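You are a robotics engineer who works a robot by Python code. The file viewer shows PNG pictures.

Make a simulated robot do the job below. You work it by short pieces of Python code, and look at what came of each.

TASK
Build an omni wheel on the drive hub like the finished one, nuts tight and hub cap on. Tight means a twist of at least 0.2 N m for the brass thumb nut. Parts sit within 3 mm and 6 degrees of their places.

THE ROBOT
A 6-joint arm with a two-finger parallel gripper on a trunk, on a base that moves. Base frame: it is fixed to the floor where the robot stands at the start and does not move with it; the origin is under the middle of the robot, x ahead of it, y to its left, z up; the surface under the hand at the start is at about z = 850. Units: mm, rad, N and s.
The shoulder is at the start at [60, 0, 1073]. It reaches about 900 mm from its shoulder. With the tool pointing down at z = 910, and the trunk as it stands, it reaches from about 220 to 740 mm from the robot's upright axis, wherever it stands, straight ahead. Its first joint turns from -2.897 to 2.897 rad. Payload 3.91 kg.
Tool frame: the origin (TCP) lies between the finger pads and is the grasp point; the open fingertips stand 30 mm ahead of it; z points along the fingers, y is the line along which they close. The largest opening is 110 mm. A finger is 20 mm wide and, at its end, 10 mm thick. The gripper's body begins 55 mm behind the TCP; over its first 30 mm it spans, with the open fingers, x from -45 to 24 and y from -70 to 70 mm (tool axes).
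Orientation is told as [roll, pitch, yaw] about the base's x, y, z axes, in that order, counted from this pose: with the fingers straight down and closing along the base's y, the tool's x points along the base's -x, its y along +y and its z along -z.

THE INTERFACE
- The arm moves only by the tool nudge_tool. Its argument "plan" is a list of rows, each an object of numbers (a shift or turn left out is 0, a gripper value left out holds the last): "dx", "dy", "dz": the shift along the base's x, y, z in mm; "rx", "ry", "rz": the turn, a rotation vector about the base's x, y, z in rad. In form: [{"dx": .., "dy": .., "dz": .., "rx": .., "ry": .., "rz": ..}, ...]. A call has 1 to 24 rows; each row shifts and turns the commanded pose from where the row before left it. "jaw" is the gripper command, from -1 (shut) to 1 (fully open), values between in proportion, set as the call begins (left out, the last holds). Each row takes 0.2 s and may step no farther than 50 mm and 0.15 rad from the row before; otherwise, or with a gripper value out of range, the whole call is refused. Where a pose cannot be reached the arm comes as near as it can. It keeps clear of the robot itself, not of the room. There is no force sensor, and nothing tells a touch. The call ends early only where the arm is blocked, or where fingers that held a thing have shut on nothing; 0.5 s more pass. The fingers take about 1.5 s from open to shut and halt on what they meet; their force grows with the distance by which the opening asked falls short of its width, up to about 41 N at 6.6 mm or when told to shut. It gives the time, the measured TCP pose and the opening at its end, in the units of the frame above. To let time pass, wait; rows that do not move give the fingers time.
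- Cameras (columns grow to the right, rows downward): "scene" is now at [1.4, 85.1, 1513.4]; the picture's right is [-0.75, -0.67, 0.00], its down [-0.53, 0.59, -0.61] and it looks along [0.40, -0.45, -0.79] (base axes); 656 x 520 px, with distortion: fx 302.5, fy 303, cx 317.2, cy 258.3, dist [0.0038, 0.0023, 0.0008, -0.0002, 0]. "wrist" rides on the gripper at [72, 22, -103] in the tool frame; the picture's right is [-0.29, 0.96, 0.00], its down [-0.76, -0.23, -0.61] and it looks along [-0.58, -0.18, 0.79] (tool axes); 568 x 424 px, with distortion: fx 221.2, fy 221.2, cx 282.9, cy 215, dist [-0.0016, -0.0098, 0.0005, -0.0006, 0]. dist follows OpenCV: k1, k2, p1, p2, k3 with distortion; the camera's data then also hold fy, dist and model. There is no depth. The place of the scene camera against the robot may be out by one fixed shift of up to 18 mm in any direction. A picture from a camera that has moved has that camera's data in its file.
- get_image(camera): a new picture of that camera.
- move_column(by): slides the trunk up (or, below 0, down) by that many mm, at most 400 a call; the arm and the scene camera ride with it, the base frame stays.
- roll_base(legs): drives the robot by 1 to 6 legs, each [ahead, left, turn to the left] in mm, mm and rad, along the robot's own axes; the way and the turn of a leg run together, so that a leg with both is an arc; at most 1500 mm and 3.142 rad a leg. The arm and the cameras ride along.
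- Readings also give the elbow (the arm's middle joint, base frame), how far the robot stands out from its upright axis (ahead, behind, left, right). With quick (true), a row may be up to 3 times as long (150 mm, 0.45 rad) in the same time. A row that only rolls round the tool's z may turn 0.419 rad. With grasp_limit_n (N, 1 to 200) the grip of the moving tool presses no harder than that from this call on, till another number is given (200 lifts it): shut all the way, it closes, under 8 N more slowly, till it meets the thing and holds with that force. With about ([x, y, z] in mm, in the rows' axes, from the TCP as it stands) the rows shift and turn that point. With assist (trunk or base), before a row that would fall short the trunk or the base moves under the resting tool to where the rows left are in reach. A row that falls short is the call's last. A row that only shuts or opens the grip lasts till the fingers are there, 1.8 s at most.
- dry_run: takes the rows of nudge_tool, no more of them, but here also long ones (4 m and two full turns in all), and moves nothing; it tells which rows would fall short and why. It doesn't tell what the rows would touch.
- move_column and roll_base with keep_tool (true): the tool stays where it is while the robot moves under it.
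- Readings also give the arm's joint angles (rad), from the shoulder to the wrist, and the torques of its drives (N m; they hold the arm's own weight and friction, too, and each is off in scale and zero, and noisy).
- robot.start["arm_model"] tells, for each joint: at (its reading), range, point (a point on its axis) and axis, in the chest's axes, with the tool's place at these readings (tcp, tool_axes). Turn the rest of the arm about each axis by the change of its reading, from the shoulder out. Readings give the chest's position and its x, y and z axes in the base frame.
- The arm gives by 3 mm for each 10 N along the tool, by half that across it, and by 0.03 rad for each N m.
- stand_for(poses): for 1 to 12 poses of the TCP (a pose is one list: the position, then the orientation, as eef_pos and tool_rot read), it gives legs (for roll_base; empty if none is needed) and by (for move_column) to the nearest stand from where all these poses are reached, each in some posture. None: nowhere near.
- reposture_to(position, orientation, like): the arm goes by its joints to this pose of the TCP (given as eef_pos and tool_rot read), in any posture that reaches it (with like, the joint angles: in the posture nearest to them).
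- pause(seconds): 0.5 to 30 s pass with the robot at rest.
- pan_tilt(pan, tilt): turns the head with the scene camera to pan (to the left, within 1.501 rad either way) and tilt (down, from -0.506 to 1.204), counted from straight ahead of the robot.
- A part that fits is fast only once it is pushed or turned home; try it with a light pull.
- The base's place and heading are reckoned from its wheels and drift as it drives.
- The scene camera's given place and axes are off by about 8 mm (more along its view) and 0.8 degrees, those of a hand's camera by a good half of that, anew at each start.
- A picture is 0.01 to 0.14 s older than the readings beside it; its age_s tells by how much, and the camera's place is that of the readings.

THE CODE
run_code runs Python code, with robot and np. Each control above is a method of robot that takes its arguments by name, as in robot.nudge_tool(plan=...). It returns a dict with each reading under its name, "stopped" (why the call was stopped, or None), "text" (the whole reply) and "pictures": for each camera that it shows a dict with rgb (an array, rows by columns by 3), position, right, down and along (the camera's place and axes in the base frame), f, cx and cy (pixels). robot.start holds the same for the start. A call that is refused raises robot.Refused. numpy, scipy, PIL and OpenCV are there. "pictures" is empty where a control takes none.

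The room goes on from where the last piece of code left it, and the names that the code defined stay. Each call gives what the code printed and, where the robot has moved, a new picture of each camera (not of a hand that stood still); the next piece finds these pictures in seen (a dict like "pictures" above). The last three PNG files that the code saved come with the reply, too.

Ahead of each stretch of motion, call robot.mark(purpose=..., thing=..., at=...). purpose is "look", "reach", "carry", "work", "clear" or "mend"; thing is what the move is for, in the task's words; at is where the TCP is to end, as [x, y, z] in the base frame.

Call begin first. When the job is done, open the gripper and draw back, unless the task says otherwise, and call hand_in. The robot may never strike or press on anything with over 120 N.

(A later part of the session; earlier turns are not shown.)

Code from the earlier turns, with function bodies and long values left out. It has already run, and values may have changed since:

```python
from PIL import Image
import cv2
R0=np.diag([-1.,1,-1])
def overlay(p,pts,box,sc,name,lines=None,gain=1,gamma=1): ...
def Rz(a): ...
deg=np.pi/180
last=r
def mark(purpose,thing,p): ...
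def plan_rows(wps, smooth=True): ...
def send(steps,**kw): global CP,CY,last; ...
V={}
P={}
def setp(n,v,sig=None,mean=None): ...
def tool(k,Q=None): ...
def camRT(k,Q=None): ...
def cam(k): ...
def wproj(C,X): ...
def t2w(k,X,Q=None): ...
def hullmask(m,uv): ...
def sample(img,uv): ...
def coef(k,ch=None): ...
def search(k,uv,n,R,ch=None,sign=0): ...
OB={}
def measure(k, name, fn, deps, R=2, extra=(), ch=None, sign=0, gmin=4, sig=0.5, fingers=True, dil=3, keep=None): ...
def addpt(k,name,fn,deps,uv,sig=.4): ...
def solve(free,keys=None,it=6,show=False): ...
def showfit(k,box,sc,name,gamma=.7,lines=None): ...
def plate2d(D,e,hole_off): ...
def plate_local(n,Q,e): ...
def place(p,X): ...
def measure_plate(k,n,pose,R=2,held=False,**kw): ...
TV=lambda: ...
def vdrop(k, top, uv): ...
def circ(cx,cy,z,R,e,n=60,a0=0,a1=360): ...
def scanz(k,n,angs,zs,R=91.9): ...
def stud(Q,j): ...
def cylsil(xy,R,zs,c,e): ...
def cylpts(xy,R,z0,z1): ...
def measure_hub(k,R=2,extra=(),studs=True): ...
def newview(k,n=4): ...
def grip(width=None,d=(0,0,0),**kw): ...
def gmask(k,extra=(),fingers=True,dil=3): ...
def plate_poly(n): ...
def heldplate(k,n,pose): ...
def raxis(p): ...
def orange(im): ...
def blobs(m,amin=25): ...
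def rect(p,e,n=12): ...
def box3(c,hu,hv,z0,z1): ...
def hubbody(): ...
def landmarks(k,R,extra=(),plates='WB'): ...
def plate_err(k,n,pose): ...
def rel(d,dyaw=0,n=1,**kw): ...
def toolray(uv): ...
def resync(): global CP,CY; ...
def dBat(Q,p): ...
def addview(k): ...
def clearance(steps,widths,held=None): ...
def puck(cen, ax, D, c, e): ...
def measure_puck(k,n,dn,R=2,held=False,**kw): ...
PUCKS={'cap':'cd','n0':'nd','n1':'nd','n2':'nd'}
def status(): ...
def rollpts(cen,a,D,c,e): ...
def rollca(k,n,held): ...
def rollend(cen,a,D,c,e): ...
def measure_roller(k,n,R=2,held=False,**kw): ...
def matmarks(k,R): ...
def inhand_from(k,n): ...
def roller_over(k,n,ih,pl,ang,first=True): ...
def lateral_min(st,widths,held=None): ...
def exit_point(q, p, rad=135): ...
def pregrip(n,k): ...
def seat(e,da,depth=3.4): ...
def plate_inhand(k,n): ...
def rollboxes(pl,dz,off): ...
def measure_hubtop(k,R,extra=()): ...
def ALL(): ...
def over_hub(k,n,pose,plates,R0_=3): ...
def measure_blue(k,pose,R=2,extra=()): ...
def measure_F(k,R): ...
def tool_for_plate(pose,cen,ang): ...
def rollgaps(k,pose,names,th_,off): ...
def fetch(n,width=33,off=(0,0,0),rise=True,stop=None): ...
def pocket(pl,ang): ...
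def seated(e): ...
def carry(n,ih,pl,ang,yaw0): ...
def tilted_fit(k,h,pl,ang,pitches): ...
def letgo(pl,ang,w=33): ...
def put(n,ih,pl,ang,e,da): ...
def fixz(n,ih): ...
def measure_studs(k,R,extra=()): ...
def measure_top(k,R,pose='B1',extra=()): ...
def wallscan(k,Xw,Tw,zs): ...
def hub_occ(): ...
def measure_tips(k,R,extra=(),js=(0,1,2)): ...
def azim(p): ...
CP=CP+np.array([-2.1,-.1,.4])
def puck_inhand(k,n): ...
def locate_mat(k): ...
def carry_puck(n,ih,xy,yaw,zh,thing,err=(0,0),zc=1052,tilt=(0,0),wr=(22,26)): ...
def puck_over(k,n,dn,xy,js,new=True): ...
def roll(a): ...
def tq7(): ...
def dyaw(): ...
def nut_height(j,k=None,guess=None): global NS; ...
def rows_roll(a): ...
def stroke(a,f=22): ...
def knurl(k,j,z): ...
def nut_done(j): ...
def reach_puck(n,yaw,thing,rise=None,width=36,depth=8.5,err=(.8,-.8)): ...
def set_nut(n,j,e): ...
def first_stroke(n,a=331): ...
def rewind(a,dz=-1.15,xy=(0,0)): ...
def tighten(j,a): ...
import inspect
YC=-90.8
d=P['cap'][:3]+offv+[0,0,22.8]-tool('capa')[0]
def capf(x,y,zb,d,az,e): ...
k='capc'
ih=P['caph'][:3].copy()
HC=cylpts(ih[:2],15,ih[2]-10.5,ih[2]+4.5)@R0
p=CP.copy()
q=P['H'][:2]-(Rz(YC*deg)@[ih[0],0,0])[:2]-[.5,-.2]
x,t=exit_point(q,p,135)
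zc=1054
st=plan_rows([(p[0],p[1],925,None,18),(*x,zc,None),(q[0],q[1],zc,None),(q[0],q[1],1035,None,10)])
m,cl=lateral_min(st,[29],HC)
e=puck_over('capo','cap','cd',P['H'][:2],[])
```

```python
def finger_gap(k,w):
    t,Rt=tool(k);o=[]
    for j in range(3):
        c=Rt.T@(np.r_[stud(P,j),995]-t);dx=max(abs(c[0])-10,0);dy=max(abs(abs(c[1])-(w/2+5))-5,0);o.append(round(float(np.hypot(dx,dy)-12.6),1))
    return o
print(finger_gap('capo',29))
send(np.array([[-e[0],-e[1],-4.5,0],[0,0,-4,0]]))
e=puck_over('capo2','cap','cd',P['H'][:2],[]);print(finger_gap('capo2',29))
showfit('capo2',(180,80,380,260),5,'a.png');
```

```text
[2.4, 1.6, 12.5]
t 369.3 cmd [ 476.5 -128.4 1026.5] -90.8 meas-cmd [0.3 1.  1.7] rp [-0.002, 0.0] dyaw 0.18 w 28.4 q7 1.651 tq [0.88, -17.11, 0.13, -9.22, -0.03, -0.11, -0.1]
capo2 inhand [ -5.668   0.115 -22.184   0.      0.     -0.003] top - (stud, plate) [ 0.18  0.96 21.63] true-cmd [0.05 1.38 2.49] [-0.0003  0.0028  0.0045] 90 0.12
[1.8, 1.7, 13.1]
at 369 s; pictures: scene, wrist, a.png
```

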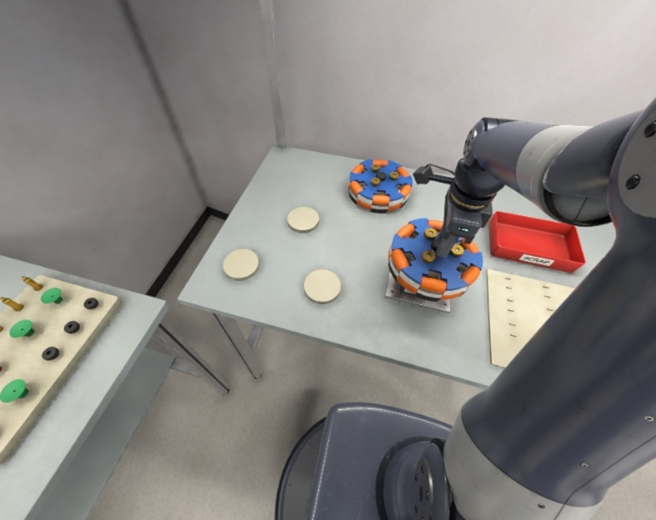

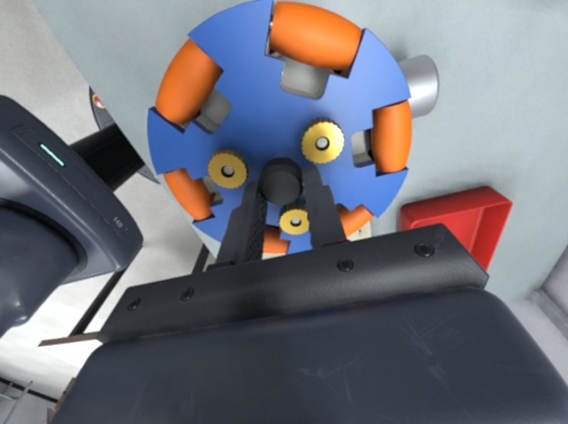

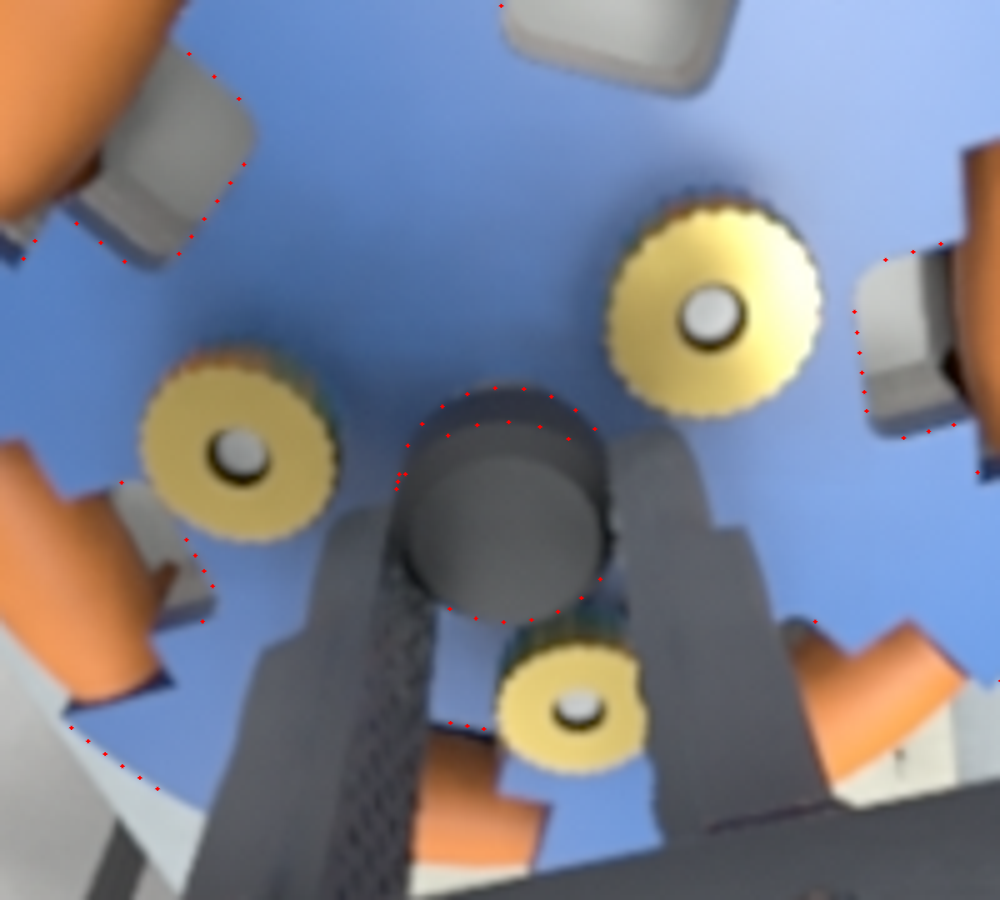

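```python
send(np.array([[-e[0],-e[1],-1.5,0],[0,0,-1.5,0]]))
e=puck_over('capo3','cap','cd',P['H'][:2],[]);print(finger_gap('capo3',29))
if np.hypot(*e[:2])<.6:
    send(np.array([[-e[0]*.7,-e[1]*.7,-2,0],[0,0,-2.5,0]]))
    e=puck_over('capo4','cap','cd',P['H'][:2],[]);print(finger_gap('capo4',29))
```

```text
t 370.1 cmd [ 476.4 -129.3 1023.5] -90.8 meas-cmd [-0.8  1.9  0.9] rp [-0.002, 0.0] dyaw 0.18 w 28.4 q7 1.649 tq [-0.12, -17.18, 0.38, -8.45, 0.03, -0.08, -0.03]
capo3 inhand [ -5.734   0.135 -22.163   0.      0.     -0.002] top - (stud, plate) [ 0.09  0.33 18.6 ] true-cmd [0.13 1.65 2.44] [-0.0006  0.0033  0.0045] 87 0.14
[2.5, 2.3, 12.5]
t 370.9 cmd [ 476.3 -129.6 1019. ] -90.8 meas-cmd [1.2 0.7 1.1] rp [-0.002, 0.002] dyaw 0.18 w 28.4 q7 1.646 tq [0.93, -16.77, 0.1, -7.67, -0.57, 0.1, -0.02]
capo4 inhand [ -5.649   0.122 -22.264   0.     -0.     -0.002] top - (stud, plate) [ 0.16  0.02 14.02] true-cmd [0.26 1.6  2.45] [0.0015 0.0023 0.0048] 88 0.16
[2.6, 2.6, 12.4]
at 371 s; pictures: scene, wrist
```

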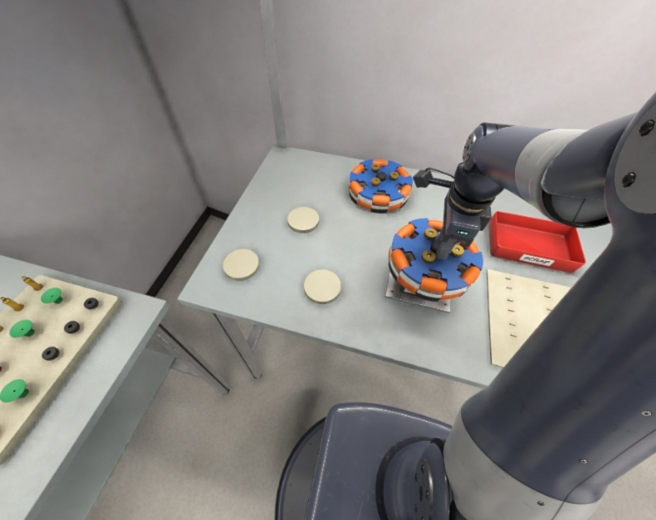

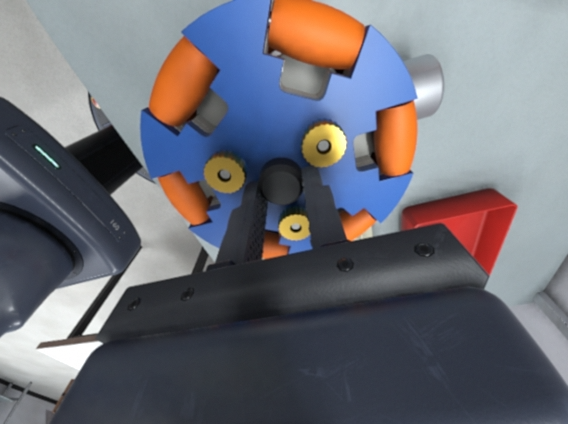

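```python
mark('work','hub cap',CP+[0,0,-3.6])
send(np.array([[0,0,-2.5,0],[0,0,-2.5,0],[0,0,-2.5,0],[0,0,-2.1,0]]))
e=puck_over('capp','cap','cd',P['H'][:2],[]);print(finger_gap('capp',29))
showfit('capp',(180,80,380,260),5,'a.png');
```

```text
t 371.9 cmd [ 476.3 -129.6 1009.4] -90.8 meas-cmd [0.2 3.2 9.1] rp [0.001, 0.004] dyaw 0.18 w 28.4 q7 1.644 tq [1.08, -5.69, 0.32, -0.5, -0.51, -0.47, -0.03]
capp inhand [ -5.649   0.109 -22.205   0.      0.     -0.003] top - (stud, plate) [ 0.31  0.31 12.19] true-cmd [ 0.37  1.85 10.14] [0.0039 0.0004 0.004 ] 88 0.12
[2.3, 2.3, 12.6]
at 372 s; pictures: scene, wrist, a.png
```

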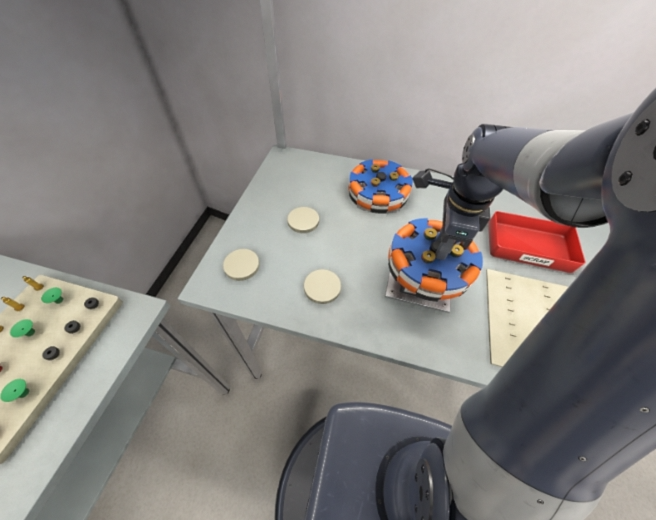

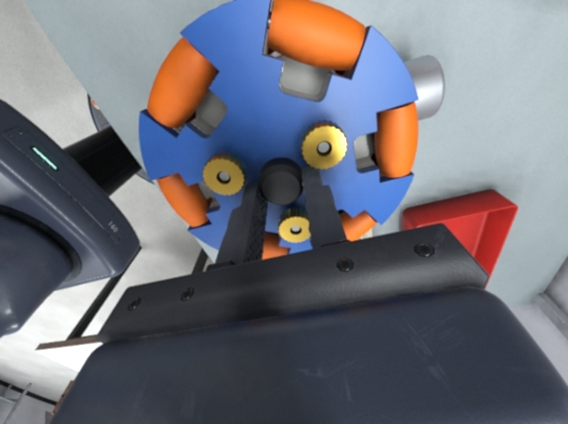

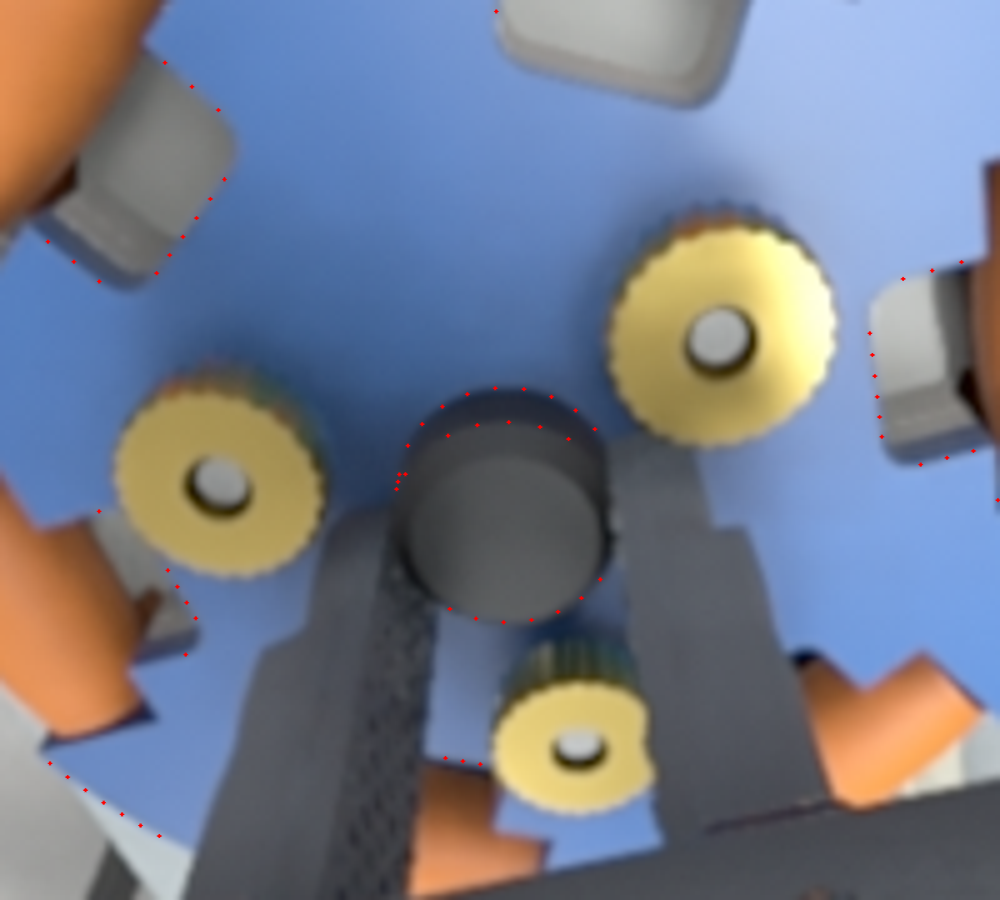

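```python
send(np.array([[0,0,-2.5,0],[0,0,-2.5,0]]))
setp('caph',P['caph'],[.3,.3,3,.001,.003,.01])
e=puck_over('capp2','cap','cd',P['H'][:2],[]);print(finger_gap('capp2',29))
showfit('capp2',(180,80,380,260),5,'a.png');
```

```text
t 372.8 cmd [ 476.3 -129.6 1004.4] -90.8 meas-cmd [ 0.3  0.6 14.2] rp [0.006, 0.007] dyaw 0.12 w 28.5 q7 1.642 tq [0.85, -1.19, 0.19, 2.01, -0.48, -0.68, -0.07]
capp2 inhand [ -5.827   0.168 -21.129   0.     -0.     -0.006] top - (stud, plate) [ 0.31  0.44 12.6 ] true-cmd [ 0.2   1.74 14.47] [ 0.0068 -0.0048  0.003 ] 87 0.13
[2.4, 2.3, 12.6]
at 373 s; pictures: scene, wrist, a.png
```

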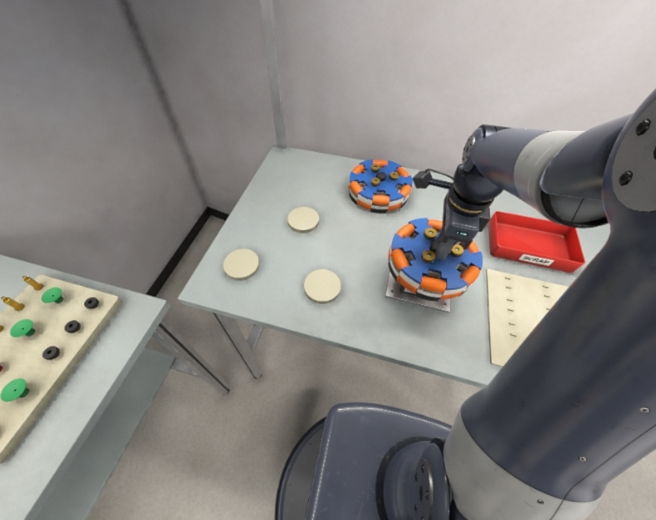

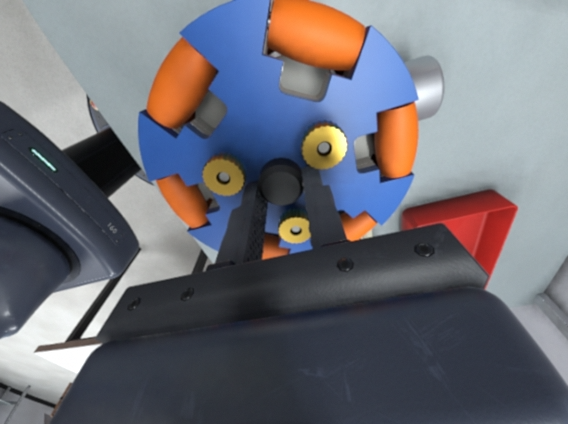

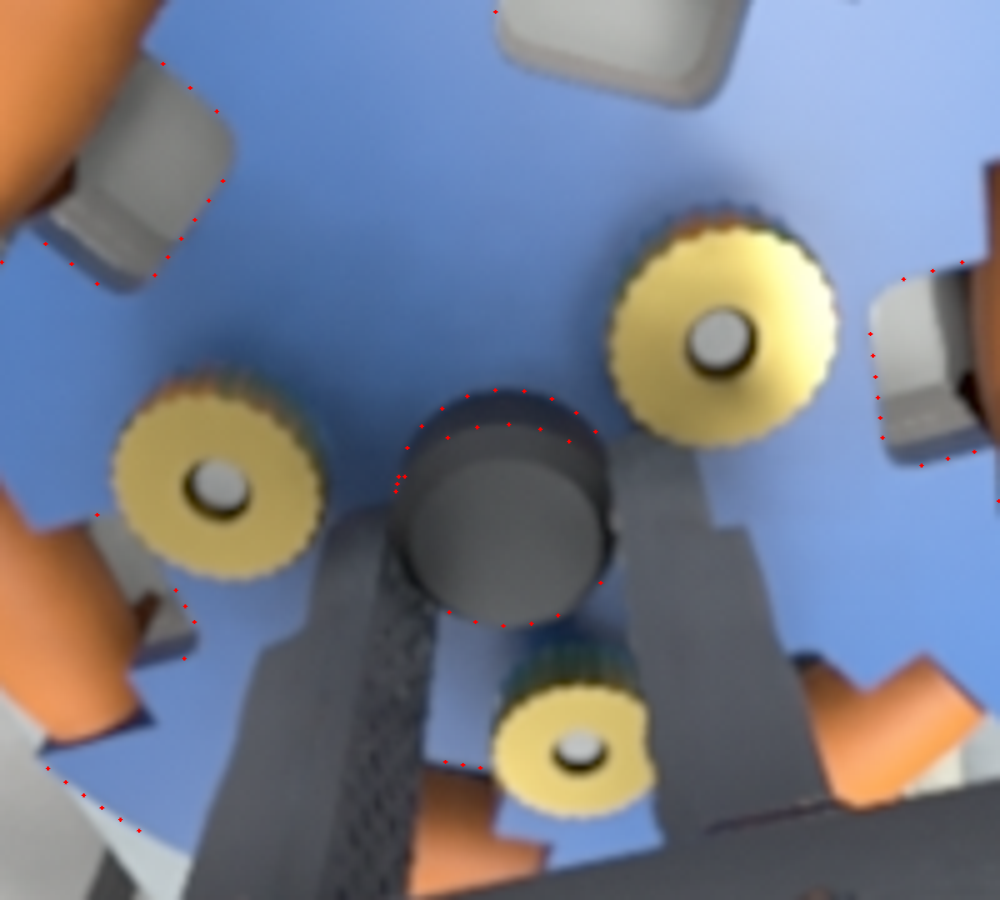

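```python
mark('work','hub cap',(*CP[:2],1020.6))
dz=1020.6-CP[2];send(np.array([[0,0,dz*f,0] for f in(.4,.35,.15,.1)]))
setp('caph',P['caph'],[.3,.3,.7,.001,.003,.01])
e=puck_over('capq','cap','cd',P['H'][:2],[]);print(finger_gap('capq',29))
showfit('capq',(180,80,380,260),5,'a.png');
```

```text
t 374.0 cmd [ 476.3 -129.6 1020.6] -90.8 meas-cmd [-1.2  1.7  0.9] rp [-0.002, 0.001] dyaw 0.35 w 28.4 q7 1.648 tq [0.56, -17.24, 0.1, -8.86, -0.43, 0.11, -0.05]
capq inhand [ -5.869   0.202 -20.958   0.      0.     -0.008] top - (stud, plate) [ 0.54  0.19 16.4 ] true-cmd [0.58 1.56 1.93] [0.0013 0.0033 0.0058] 87 0.14
[2.5, 2.7, 12.3]
at 374 s; pictures: scene, wrist, a.png
```

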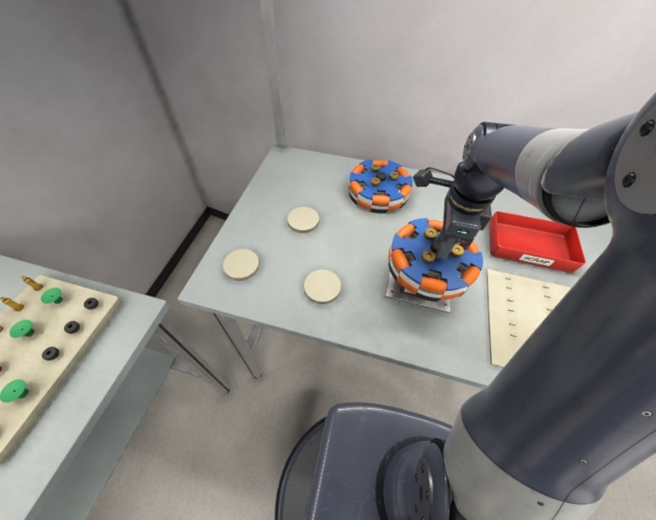

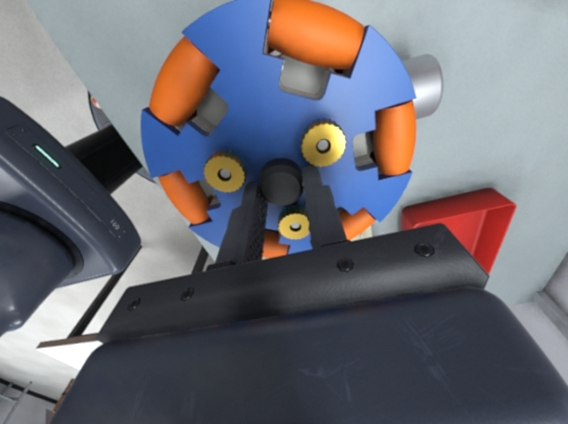

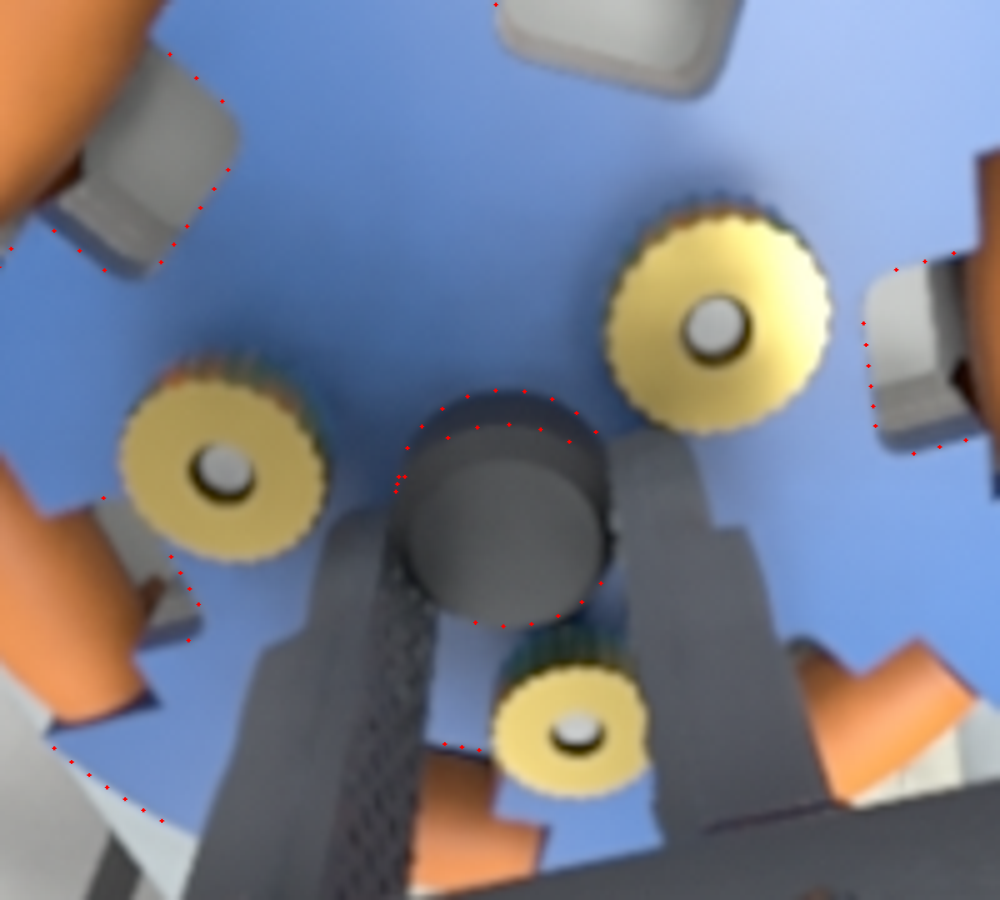

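```python
ks=[k for k in V if k.startswith('ns')]
tiles=[]
for k in ks:
    C=camRT(k);uv=wproj(C,np.array([[*P['H'][:2],988.]]))[0];x,y=int(uv[0]),int(uv[1])
    im=overlay(V[k],[],(x-28,y-28,x+28,y+28),4,None,gamma=.9)
    d=C[0]-np.r_[P['H'][:2],985];cv2.putText(im,'%s %d/%d'%(k,np.arctan2(d[1],d[0])/deg,np.arctan2(np.hypot(*d[:2]),d[2])/deg),(2,14),0,.5,(255,255,0),1);tiles.append(im)
while len(tiles)%6: tiles.append(tiles[0]*0)
Image.fromarray(np.vstack([np.hstack(tiles[i:i+6]) for i in range(0,len(tiles),6)])).save('a.png')
print(list(V));print([ (k,np.round(P[k],2)) for k in P if not k.startswith('T_') and not k.startswith('r')])
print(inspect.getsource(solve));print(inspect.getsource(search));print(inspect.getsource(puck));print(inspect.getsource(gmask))
```

```text
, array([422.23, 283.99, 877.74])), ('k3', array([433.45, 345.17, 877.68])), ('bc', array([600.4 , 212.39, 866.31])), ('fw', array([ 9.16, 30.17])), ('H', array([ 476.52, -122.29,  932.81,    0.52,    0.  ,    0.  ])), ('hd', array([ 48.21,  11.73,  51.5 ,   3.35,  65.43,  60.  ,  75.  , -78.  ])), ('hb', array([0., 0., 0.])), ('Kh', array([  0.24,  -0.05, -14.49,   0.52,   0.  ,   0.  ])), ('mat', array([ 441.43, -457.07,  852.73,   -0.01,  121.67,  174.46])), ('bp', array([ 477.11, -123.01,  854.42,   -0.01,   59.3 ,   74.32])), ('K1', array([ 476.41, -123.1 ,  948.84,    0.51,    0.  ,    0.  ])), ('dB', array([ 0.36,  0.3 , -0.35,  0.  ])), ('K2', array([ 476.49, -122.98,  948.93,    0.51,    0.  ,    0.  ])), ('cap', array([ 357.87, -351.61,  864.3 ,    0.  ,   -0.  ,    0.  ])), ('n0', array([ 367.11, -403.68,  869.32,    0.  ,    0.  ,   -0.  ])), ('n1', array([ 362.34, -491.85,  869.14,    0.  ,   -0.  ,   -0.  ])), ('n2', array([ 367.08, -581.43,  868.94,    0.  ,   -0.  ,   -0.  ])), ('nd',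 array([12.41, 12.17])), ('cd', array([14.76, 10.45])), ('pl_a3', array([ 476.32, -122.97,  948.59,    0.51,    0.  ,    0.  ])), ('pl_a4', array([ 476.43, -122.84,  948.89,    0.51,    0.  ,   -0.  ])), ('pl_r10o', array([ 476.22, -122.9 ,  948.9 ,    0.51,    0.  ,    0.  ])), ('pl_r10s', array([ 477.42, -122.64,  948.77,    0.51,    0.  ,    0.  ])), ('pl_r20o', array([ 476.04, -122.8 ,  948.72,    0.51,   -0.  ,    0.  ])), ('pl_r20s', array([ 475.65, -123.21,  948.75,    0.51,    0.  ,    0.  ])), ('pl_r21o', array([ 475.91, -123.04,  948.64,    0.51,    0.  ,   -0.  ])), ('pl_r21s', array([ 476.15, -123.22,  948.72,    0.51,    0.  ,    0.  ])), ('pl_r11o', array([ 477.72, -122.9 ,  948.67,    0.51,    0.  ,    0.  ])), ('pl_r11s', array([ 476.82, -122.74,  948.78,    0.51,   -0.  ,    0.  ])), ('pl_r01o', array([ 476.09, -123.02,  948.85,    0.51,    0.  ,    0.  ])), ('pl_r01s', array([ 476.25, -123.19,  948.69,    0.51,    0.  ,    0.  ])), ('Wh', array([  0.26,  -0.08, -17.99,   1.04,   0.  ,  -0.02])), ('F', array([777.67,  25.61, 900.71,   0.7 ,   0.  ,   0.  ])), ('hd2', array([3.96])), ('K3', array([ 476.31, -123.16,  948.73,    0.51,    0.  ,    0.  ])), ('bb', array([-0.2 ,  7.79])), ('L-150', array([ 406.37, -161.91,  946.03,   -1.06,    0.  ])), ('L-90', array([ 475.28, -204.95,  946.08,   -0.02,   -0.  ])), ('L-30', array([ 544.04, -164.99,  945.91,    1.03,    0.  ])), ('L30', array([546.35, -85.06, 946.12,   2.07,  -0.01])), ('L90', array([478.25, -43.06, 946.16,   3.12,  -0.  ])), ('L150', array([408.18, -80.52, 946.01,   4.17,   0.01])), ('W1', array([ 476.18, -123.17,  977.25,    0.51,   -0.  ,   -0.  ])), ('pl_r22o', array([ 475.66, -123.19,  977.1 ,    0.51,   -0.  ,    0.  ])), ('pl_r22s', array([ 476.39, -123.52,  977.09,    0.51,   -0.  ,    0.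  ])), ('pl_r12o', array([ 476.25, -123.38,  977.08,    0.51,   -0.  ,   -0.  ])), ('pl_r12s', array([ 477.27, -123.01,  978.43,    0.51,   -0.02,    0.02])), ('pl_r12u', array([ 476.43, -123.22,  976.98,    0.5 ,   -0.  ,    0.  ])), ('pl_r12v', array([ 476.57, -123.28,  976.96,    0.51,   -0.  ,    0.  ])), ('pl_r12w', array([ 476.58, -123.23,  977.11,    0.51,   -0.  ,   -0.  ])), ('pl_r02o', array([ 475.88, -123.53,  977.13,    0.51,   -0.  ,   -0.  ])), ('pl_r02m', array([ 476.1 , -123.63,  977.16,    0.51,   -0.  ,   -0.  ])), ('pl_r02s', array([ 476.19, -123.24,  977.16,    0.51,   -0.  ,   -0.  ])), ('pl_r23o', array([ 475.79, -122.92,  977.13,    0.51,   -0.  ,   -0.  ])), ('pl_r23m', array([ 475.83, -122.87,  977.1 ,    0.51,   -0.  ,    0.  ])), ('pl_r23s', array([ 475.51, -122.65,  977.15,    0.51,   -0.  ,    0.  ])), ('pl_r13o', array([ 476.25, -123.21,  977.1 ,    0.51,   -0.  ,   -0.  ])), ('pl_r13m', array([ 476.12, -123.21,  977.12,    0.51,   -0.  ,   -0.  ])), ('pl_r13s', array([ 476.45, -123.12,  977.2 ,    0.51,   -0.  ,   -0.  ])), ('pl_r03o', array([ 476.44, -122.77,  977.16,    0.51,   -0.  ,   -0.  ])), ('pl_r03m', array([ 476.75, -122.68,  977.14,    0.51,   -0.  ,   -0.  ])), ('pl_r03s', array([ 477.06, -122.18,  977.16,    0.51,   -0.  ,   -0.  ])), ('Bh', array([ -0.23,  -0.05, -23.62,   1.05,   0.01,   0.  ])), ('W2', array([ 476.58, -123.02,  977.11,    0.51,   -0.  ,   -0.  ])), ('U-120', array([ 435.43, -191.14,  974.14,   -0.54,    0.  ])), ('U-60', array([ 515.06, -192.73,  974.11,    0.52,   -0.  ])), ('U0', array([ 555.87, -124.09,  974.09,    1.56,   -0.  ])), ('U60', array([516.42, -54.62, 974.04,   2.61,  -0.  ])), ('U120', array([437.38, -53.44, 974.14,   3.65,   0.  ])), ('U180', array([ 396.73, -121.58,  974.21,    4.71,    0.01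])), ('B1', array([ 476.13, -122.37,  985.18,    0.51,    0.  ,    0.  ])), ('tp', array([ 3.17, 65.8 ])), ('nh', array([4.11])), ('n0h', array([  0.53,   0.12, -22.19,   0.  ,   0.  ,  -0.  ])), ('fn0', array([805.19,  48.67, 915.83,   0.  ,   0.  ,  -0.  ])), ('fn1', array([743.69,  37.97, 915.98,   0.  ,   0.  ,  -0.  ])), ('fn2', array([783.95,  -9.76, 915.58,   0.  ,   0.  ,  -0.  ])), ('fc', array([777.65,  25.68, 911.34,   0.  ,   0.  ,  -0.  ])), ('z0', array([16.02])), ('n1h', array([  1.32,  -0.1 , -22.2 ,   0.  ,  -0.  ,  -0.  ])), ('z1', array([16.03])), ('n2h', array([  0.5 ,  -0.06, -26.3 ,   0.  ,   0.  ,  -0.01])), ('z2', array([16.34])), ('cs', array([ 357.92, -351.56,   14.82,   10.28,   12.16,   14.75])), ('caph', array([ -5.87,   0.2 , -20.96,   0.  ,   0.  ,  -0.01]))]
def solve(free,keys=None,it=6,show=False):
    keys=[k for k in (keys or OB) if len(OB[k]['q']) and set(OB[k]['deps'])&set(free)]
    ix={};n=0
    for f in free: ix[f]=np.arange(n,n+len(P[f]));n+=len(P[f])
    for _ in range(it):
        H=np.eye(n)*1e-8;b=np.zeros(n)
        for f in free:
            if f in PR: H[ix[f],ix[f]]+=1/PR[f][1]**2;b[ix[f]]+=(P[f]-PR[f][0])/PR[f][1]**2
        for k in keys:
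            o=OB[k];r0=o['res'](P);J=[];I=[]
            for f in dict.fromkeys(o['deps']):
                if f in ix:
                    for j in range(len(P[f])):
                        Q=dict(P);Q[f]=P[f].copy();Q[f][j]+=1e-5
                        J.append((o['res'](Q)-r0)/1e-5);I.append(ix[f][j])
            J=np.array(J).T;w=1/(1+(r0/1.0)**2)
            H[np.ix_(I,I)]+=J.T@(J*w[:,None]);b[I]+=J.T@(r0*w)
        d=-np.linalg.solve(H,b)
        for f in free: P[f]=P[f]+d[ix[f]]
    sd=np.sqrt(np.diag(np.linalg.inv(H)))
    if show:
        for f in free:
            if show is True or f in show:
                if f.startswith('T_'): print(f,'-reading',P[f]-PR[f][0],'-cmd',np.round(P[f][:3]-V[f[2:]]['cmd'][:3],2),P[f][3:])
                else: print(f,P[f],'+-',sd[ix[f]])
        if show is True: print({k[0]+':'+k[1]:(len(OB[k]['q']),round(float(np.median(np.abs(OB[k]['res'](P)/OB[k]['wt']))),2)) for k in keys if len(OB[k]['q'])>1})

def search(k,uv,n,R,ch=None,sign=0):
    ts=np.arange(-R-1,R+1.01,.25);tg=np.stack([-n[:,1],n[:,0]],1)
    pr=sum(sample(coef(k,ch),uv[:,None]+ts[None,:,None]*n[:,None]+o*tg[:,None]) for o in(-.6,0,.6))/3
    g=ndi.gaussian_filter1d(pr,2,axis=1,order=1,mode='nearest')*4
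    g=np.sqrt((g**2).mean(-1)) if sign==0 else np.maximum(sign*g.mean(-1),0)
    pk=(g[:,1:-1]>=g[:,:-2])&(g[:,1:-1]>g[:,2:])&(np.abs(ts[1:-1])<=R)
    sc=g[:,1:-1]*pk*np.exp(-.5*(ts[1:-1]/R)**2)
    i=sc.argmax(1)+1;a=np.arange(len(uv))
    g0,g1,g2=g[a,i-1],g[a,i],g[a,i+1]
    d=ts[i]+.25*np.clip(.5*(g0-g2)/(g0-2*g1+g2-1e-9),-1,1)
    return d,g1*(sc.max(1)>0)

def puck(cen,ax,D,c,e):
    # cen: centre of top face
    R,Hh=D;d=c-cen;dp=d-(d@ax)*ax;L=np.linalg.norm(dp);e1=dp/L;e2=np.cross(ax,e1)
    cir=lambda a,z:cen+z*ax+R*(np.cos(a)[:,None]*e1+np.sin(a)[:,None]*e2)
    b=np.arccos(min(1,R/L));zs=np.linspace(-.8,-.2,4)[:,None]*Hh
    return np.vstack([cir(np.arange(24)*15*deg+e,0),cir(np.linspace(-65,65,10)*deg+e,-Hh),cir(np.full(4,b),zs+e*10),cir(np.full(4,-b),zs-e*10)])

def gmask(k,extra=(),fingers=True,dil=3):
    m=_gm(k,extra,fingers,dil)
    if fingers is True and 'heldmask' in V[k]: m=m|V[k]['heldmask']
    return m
at 374 s; pictures: a.png
```

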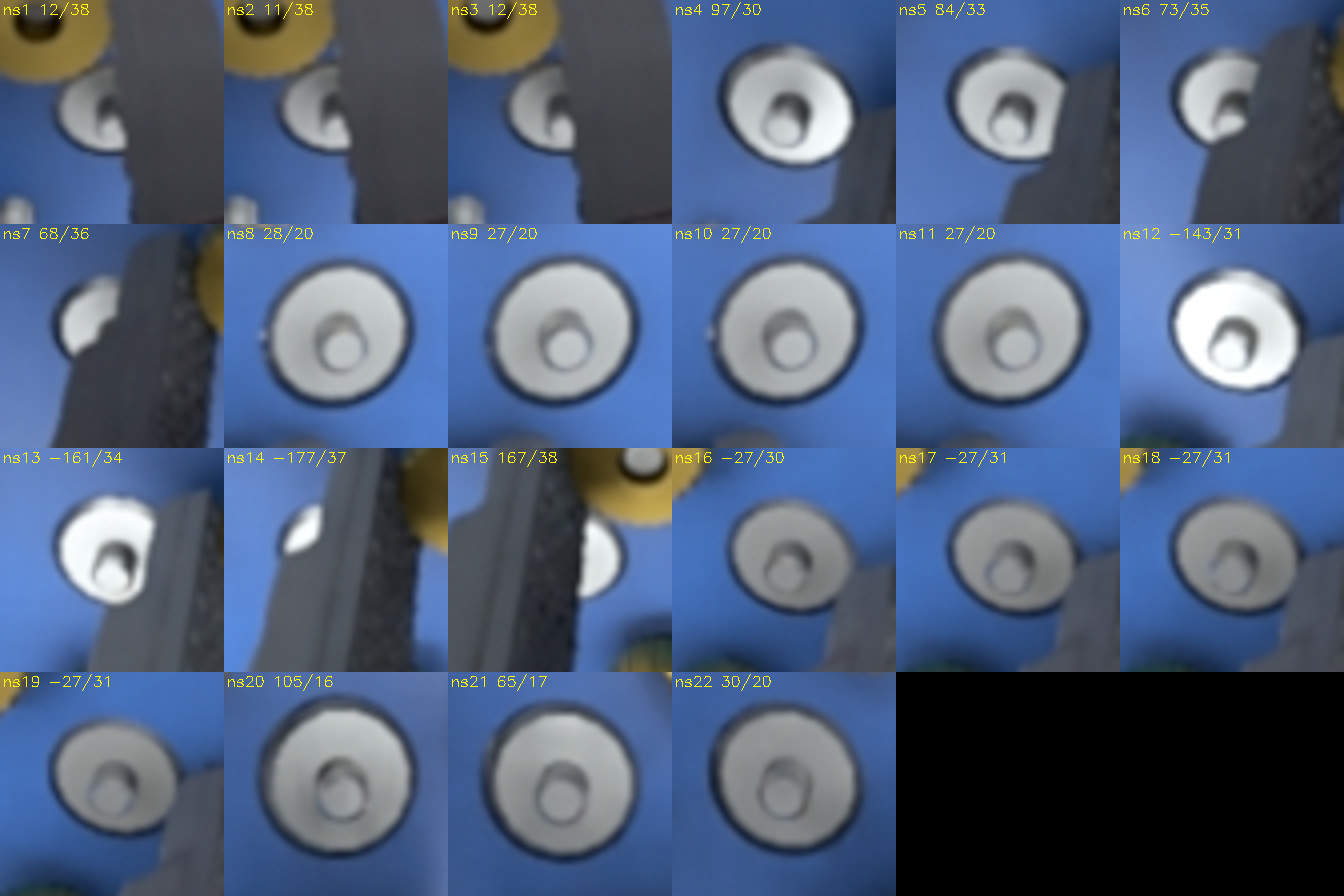

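```python
ks=['ns4','ns5','ns8','ns9','ns12','ns13','ns16','ns18','ns19','ns20','ns21','ns22']
setp('sh',[*P['H'][:2],985.5,10.8],[2,2,3,1]);setp('pn',[*P['H'][:2],993,3.4],[2,2,4,1])
def azk(k): d=camRT(k)[0][:2]-P['H'][:2];return np.arctan2(d[1],d[0])/deg
for R in(1.5,1,.8):
    for k in ks:
        measure(k,'sh',lambda Q,c,e:circ(*Q['sh'],e,36),['sh'],R,ch=(1,0,0),dil=1,gmin=6)
        measure(k,'pn',lambda Q,c,e:circ(*Q['pn'],e,16),['pn'],R,dil=1,gmin=2)
    solve(['sh'],keys=[(k,'sh') for k in ks]);solve(['pn'],keys=[(k,'pn') for k in ks]);print(P['sh'],P['pn'])
tiles=[]
for k in ks:
    C=camRT(k);uv=wproj(C,np.array([[*P['H'][:2],988.]]))[0];x,y=int(uv[0]),int(uv[1])
    X=np.vstack([circ(*P['sh'],0,24),circ(*P['pn'],0,10),circ(*P['sh'][:3],3.8,0,5,azk(k)-60,azk(k)+90)])
    tiles.append(overlay(V[k],wproj(C,X),(x-22,y-23,x+22,y+21),7,None,gamma=.9));OB.pop((k,'sh'));OB.pop((k,'pn'))
Image.fromarray(np.vstack([np.hstack(tiles[i:i+4]) for i in range(0,len(tiles),4)])).save('a.png')
print([ (k,len(o['q'])) for k,o in OB.items() if 'fc' in o['deps']])
# views that show the finished wheel's cap
L=[]
for k in V:
    if 'T_'+k not in P: continue
    C=camRT(k);X=P['fc'][:3][None];d=X[0]-C[0];uv=wproj(C,X)[0]
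    if 15<uv[0]<553 and 15<uv[1]<225 and gmask(k)[int(uv[1]),int(uv[0])]==0: L.append((round(np.linalg.norm(d)),k,uv.round(),round(np.arctan2(np.hypot(*d[:2]),-d[2])/deg)))
print(sorted(L,key=lambda a:a[0]))
```

```text
[ 476.5588 -122.3698  985.9608   10.6234] [ 476.6317 -122.3349  992.6799    2.9232]
[ 476.557  -122.3706  985.9566   10.6251] [ 476.5912 -122.3727  992.3375    2.8192]
[ 476.5568 -122.3706  985.9578   10.6252] [ 476.5097 -122.3914  992.0907    2.8199]
[(('w4', 'fc'), 32), (('w5', 'fc'), 31), (('b4', 'fc'), 30)]
[(384, 'ns4', array([552., 179.]), 56), (390, 'n0u', array([534., 189.]), 56), (419, 'b7', array([545., 223.]), 60), (423, 'b6', array([538., 221.]), 60), (426, 'b5', array([534., 218.]), 59), (429, 'b4', array([529., 215.]), 58), (432, 'w6', array([526., 213.]), 58), (435, 'b11', array([523., 209.]), 57), (436, 'w5', array([523., 207.]), 57), (437, 'w12', array([525., 207.]), 57), (439, 'w4', array([520., 209.]), 57)]
at 374 s; pictures: a.png
```

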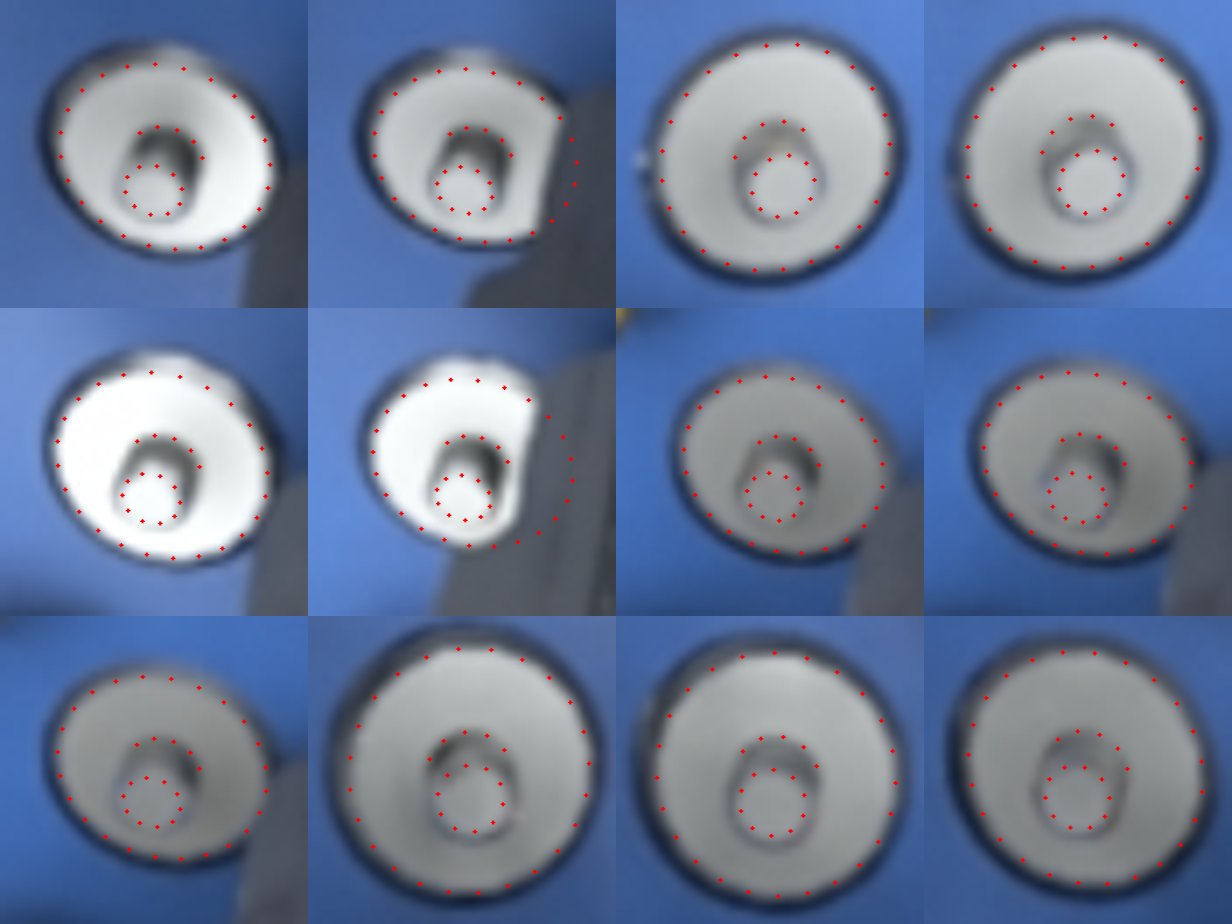

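```python
setp('caph',[-5.66,.15,-21.4,0,0,-.005],[.1,.3,.4,.001,.003,.01])
mark('mend','hub cap',(*CP[:2],1017))
send(np.array([[-.2,0,3,0],[0,0,7,0],[0,0,5,0],[0,0,0,0],[0,0,-3,0],[0,0,-5,0],[0,0,-3,0]]))
e=puck_over('capo5','cap','cd',P['H'][:2],[]);print(finger_gap('capo5',29))
```

```text
t 375.6 cmd [ 476.1 -129.6 1024.6] -90.8 meas-cmd [1.1 0.7 0.9] rp [-0.001, 0.0] dyaw 0.18 w 28.4 q7 1.648 tq [-0.03, -17.96, 0.14, -8.9, -0.01, -0.05, -0.01]
capo5 inhand [ -5.672   0.181 -21.303   0.      0.     -0.007] top - (stud, plate) [ 0.83 -0.45 19.8 ] true-cmd [1.06 1.14 1.68] [0.0004 0.0022 0.0045] 84 0.14
[2.8, 3.3, 11.7]
at 376 s; pictures: scene, wrist
```

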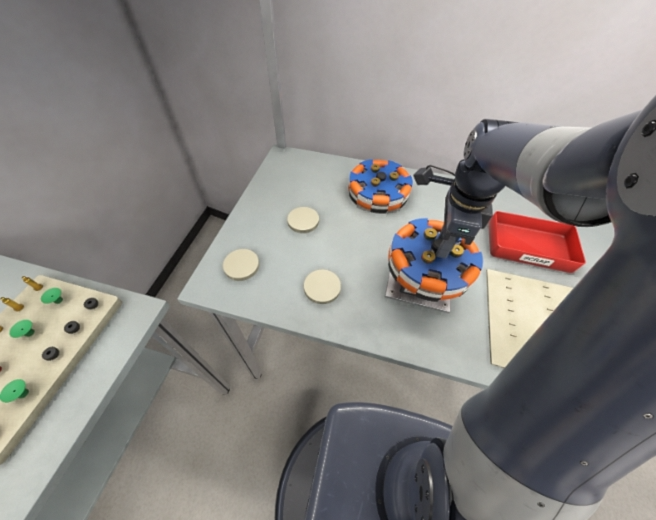

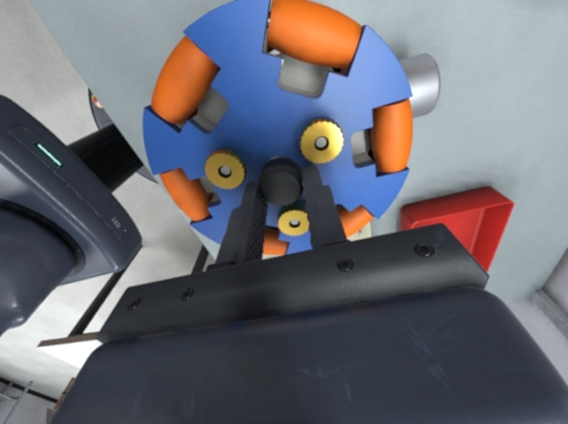

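```python
send(np.array([[-.7,.2,-2,0],[0,0,-2.5,0],[0,0,-1.5,0]]))
e=puck_over('capo6','cap','cd',P['H'][:2],[]);assert e[2]<15 and np.hypot(*e[:2])<1
mark('work','hub cap',(*CP[:2],1017))
dz=-(e[2]-12.2)-8
send(np.array([[-e[0]*.7,-e[1]*.7,dz*.25,0]]+[[0,0,dz*.25,0]]*3+[[0,0,0,0]]*2))
e=puck_over('capp3','cap','cd',P['H'][:2],[]);print(finger_gap('capp3',29))
```

```text
t 376.4 cmd [ 475.4 -129.4 1018.6] -90.8 meas-cmd [0.  0.3 4.6] rp [0.001, 0.002] dyaw 0.18 w 28.4 q7 1.646 tq [1.34, -14.11, 0.19, -6.69, -0.32, 0.04, -0.07]
capo6 inhand [ -5.68    0.176 -21.324   0.      0.     -0.007] top - (stud, plate) [-0.05  0.   17.2 ] true-cmd [0.84 1.36 5.09] [0.0014 0.0001 0.0047] 88 0.12
Traceback (most recent call last):
  File "code111", line 2, in <module>
    e=puck_over('capo6','cap','cd',P['H'][:2],[]);assert e[2]<15 and np.hypot(*e[:2])<1
                                                         ^^^^^^^^^^^^^^^^^^^^^^^^^^^^^^
AssertionError
at 376 s; pictures: scene, wrist
```

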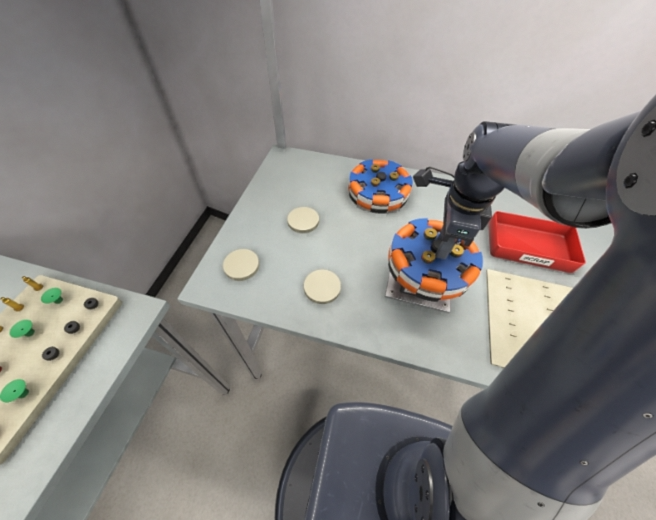

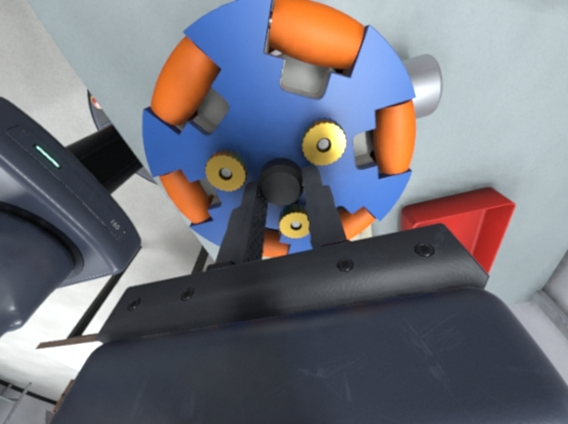

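```python
send(np.array([[.1,.05,2.8,0],[.4,.25,.4,0],[0,0,-1.5,0],[0,0,-1.7,0]]))
e=puck_over('capo7','cap','cd',P['H'][:2],[])
```

```text
t 377.5 cmd [ 475.9 -129.1 1018.6] -90.8 meas-cmd [1.3 1.6 1.2] rp [-0.001, 0.002] dyaw 0.18 w 28.4 q7 1.646 tq [1.39, -17.08, -0.02, -7.65, -0.46, 0.03, -0.08]
capo7 inhand [ -5.676   0.114 -21.357   0.     -0.     -0.006] top - (stud, plate) [ 0.22  0.   13.23] true-cmd [0.71 1.07 1.15] [0.0014 0.0017 0.0046] 87 0.13
at 377 s; pictures: scene, wrist
```

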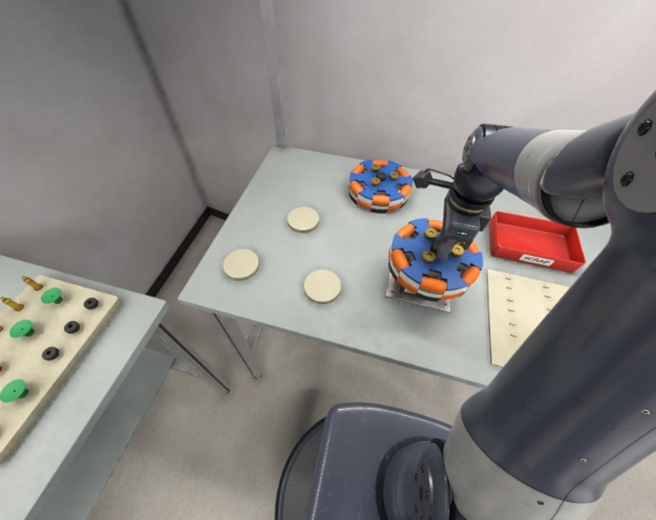

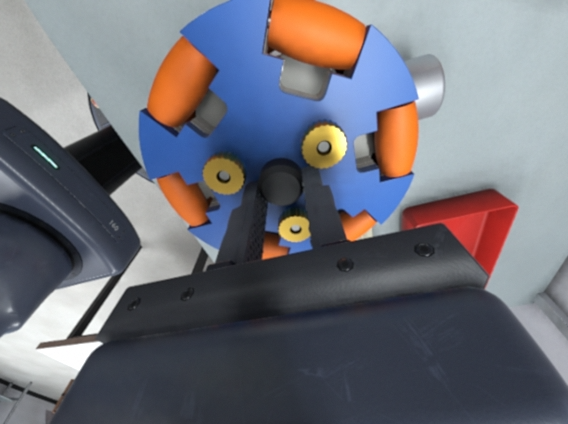

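```python
mark('work','hub cap',(*CP[:2],1017))
send(np.array([[0,0,-3,0]]*3+[[0,0,0,0]]*2))
e=puck_over('capp3','cap','cd',P['H'][:2],[]);zt=tool('capp3')[0][2];print(zt)
dz=(zt-1.6+1.1)-CP[2]
send(np.array([[0,0,dz*f,0] for f in(.45,.33,.14,.08)]))
e=puck_over('capq2','cap','cd',P['H'][:2],[]);print(tool('capq2')[0][2])
```

```text
t 378.5 cmd [ 475.9 -129.1 1009.6] -90.8 meas-cmd [0.2 0.8 8.1] rp [0.006, 0.007] dyaw 0.12 w 28.4 q7 1.642 tq [1.42, -8.14, 0.11, -0.37, -0.57, 0.06, -0.07]
capp3 inhand [ -5.675   0.131 -21.308   0.      0.     -0.007] top - (stud, plate) [ 0.29  0.27 12.07] true-cmd [0.63 1.22 8.91] [ 0.0063 -0.0041  0.0038] 86 0.16
1018.5138982804904
t 379.4 cmd [ 475.9 -129.1 1018. ] -90.8 meas-cmd [ 0.3  0.8 -0.4] rp [0.001, 0.005] dyaw 0.18 w 28.4 q7 1.644 tq [0.65, -19.33, 0.16, -8.46, -0.5, 0.09, -0.07]
capq2 inhand [ -5.68    0.106 -21.327   0.      0.     -0.007] top - (stud, plate) [ 0.31  0.27 12.05] true-cmd [0.76 1.25 0.51] [ 0.0047 -0.0007  0.0041] 86 0.14
1018.5218803077877
at 379 s; pictures: scene, wrist
```

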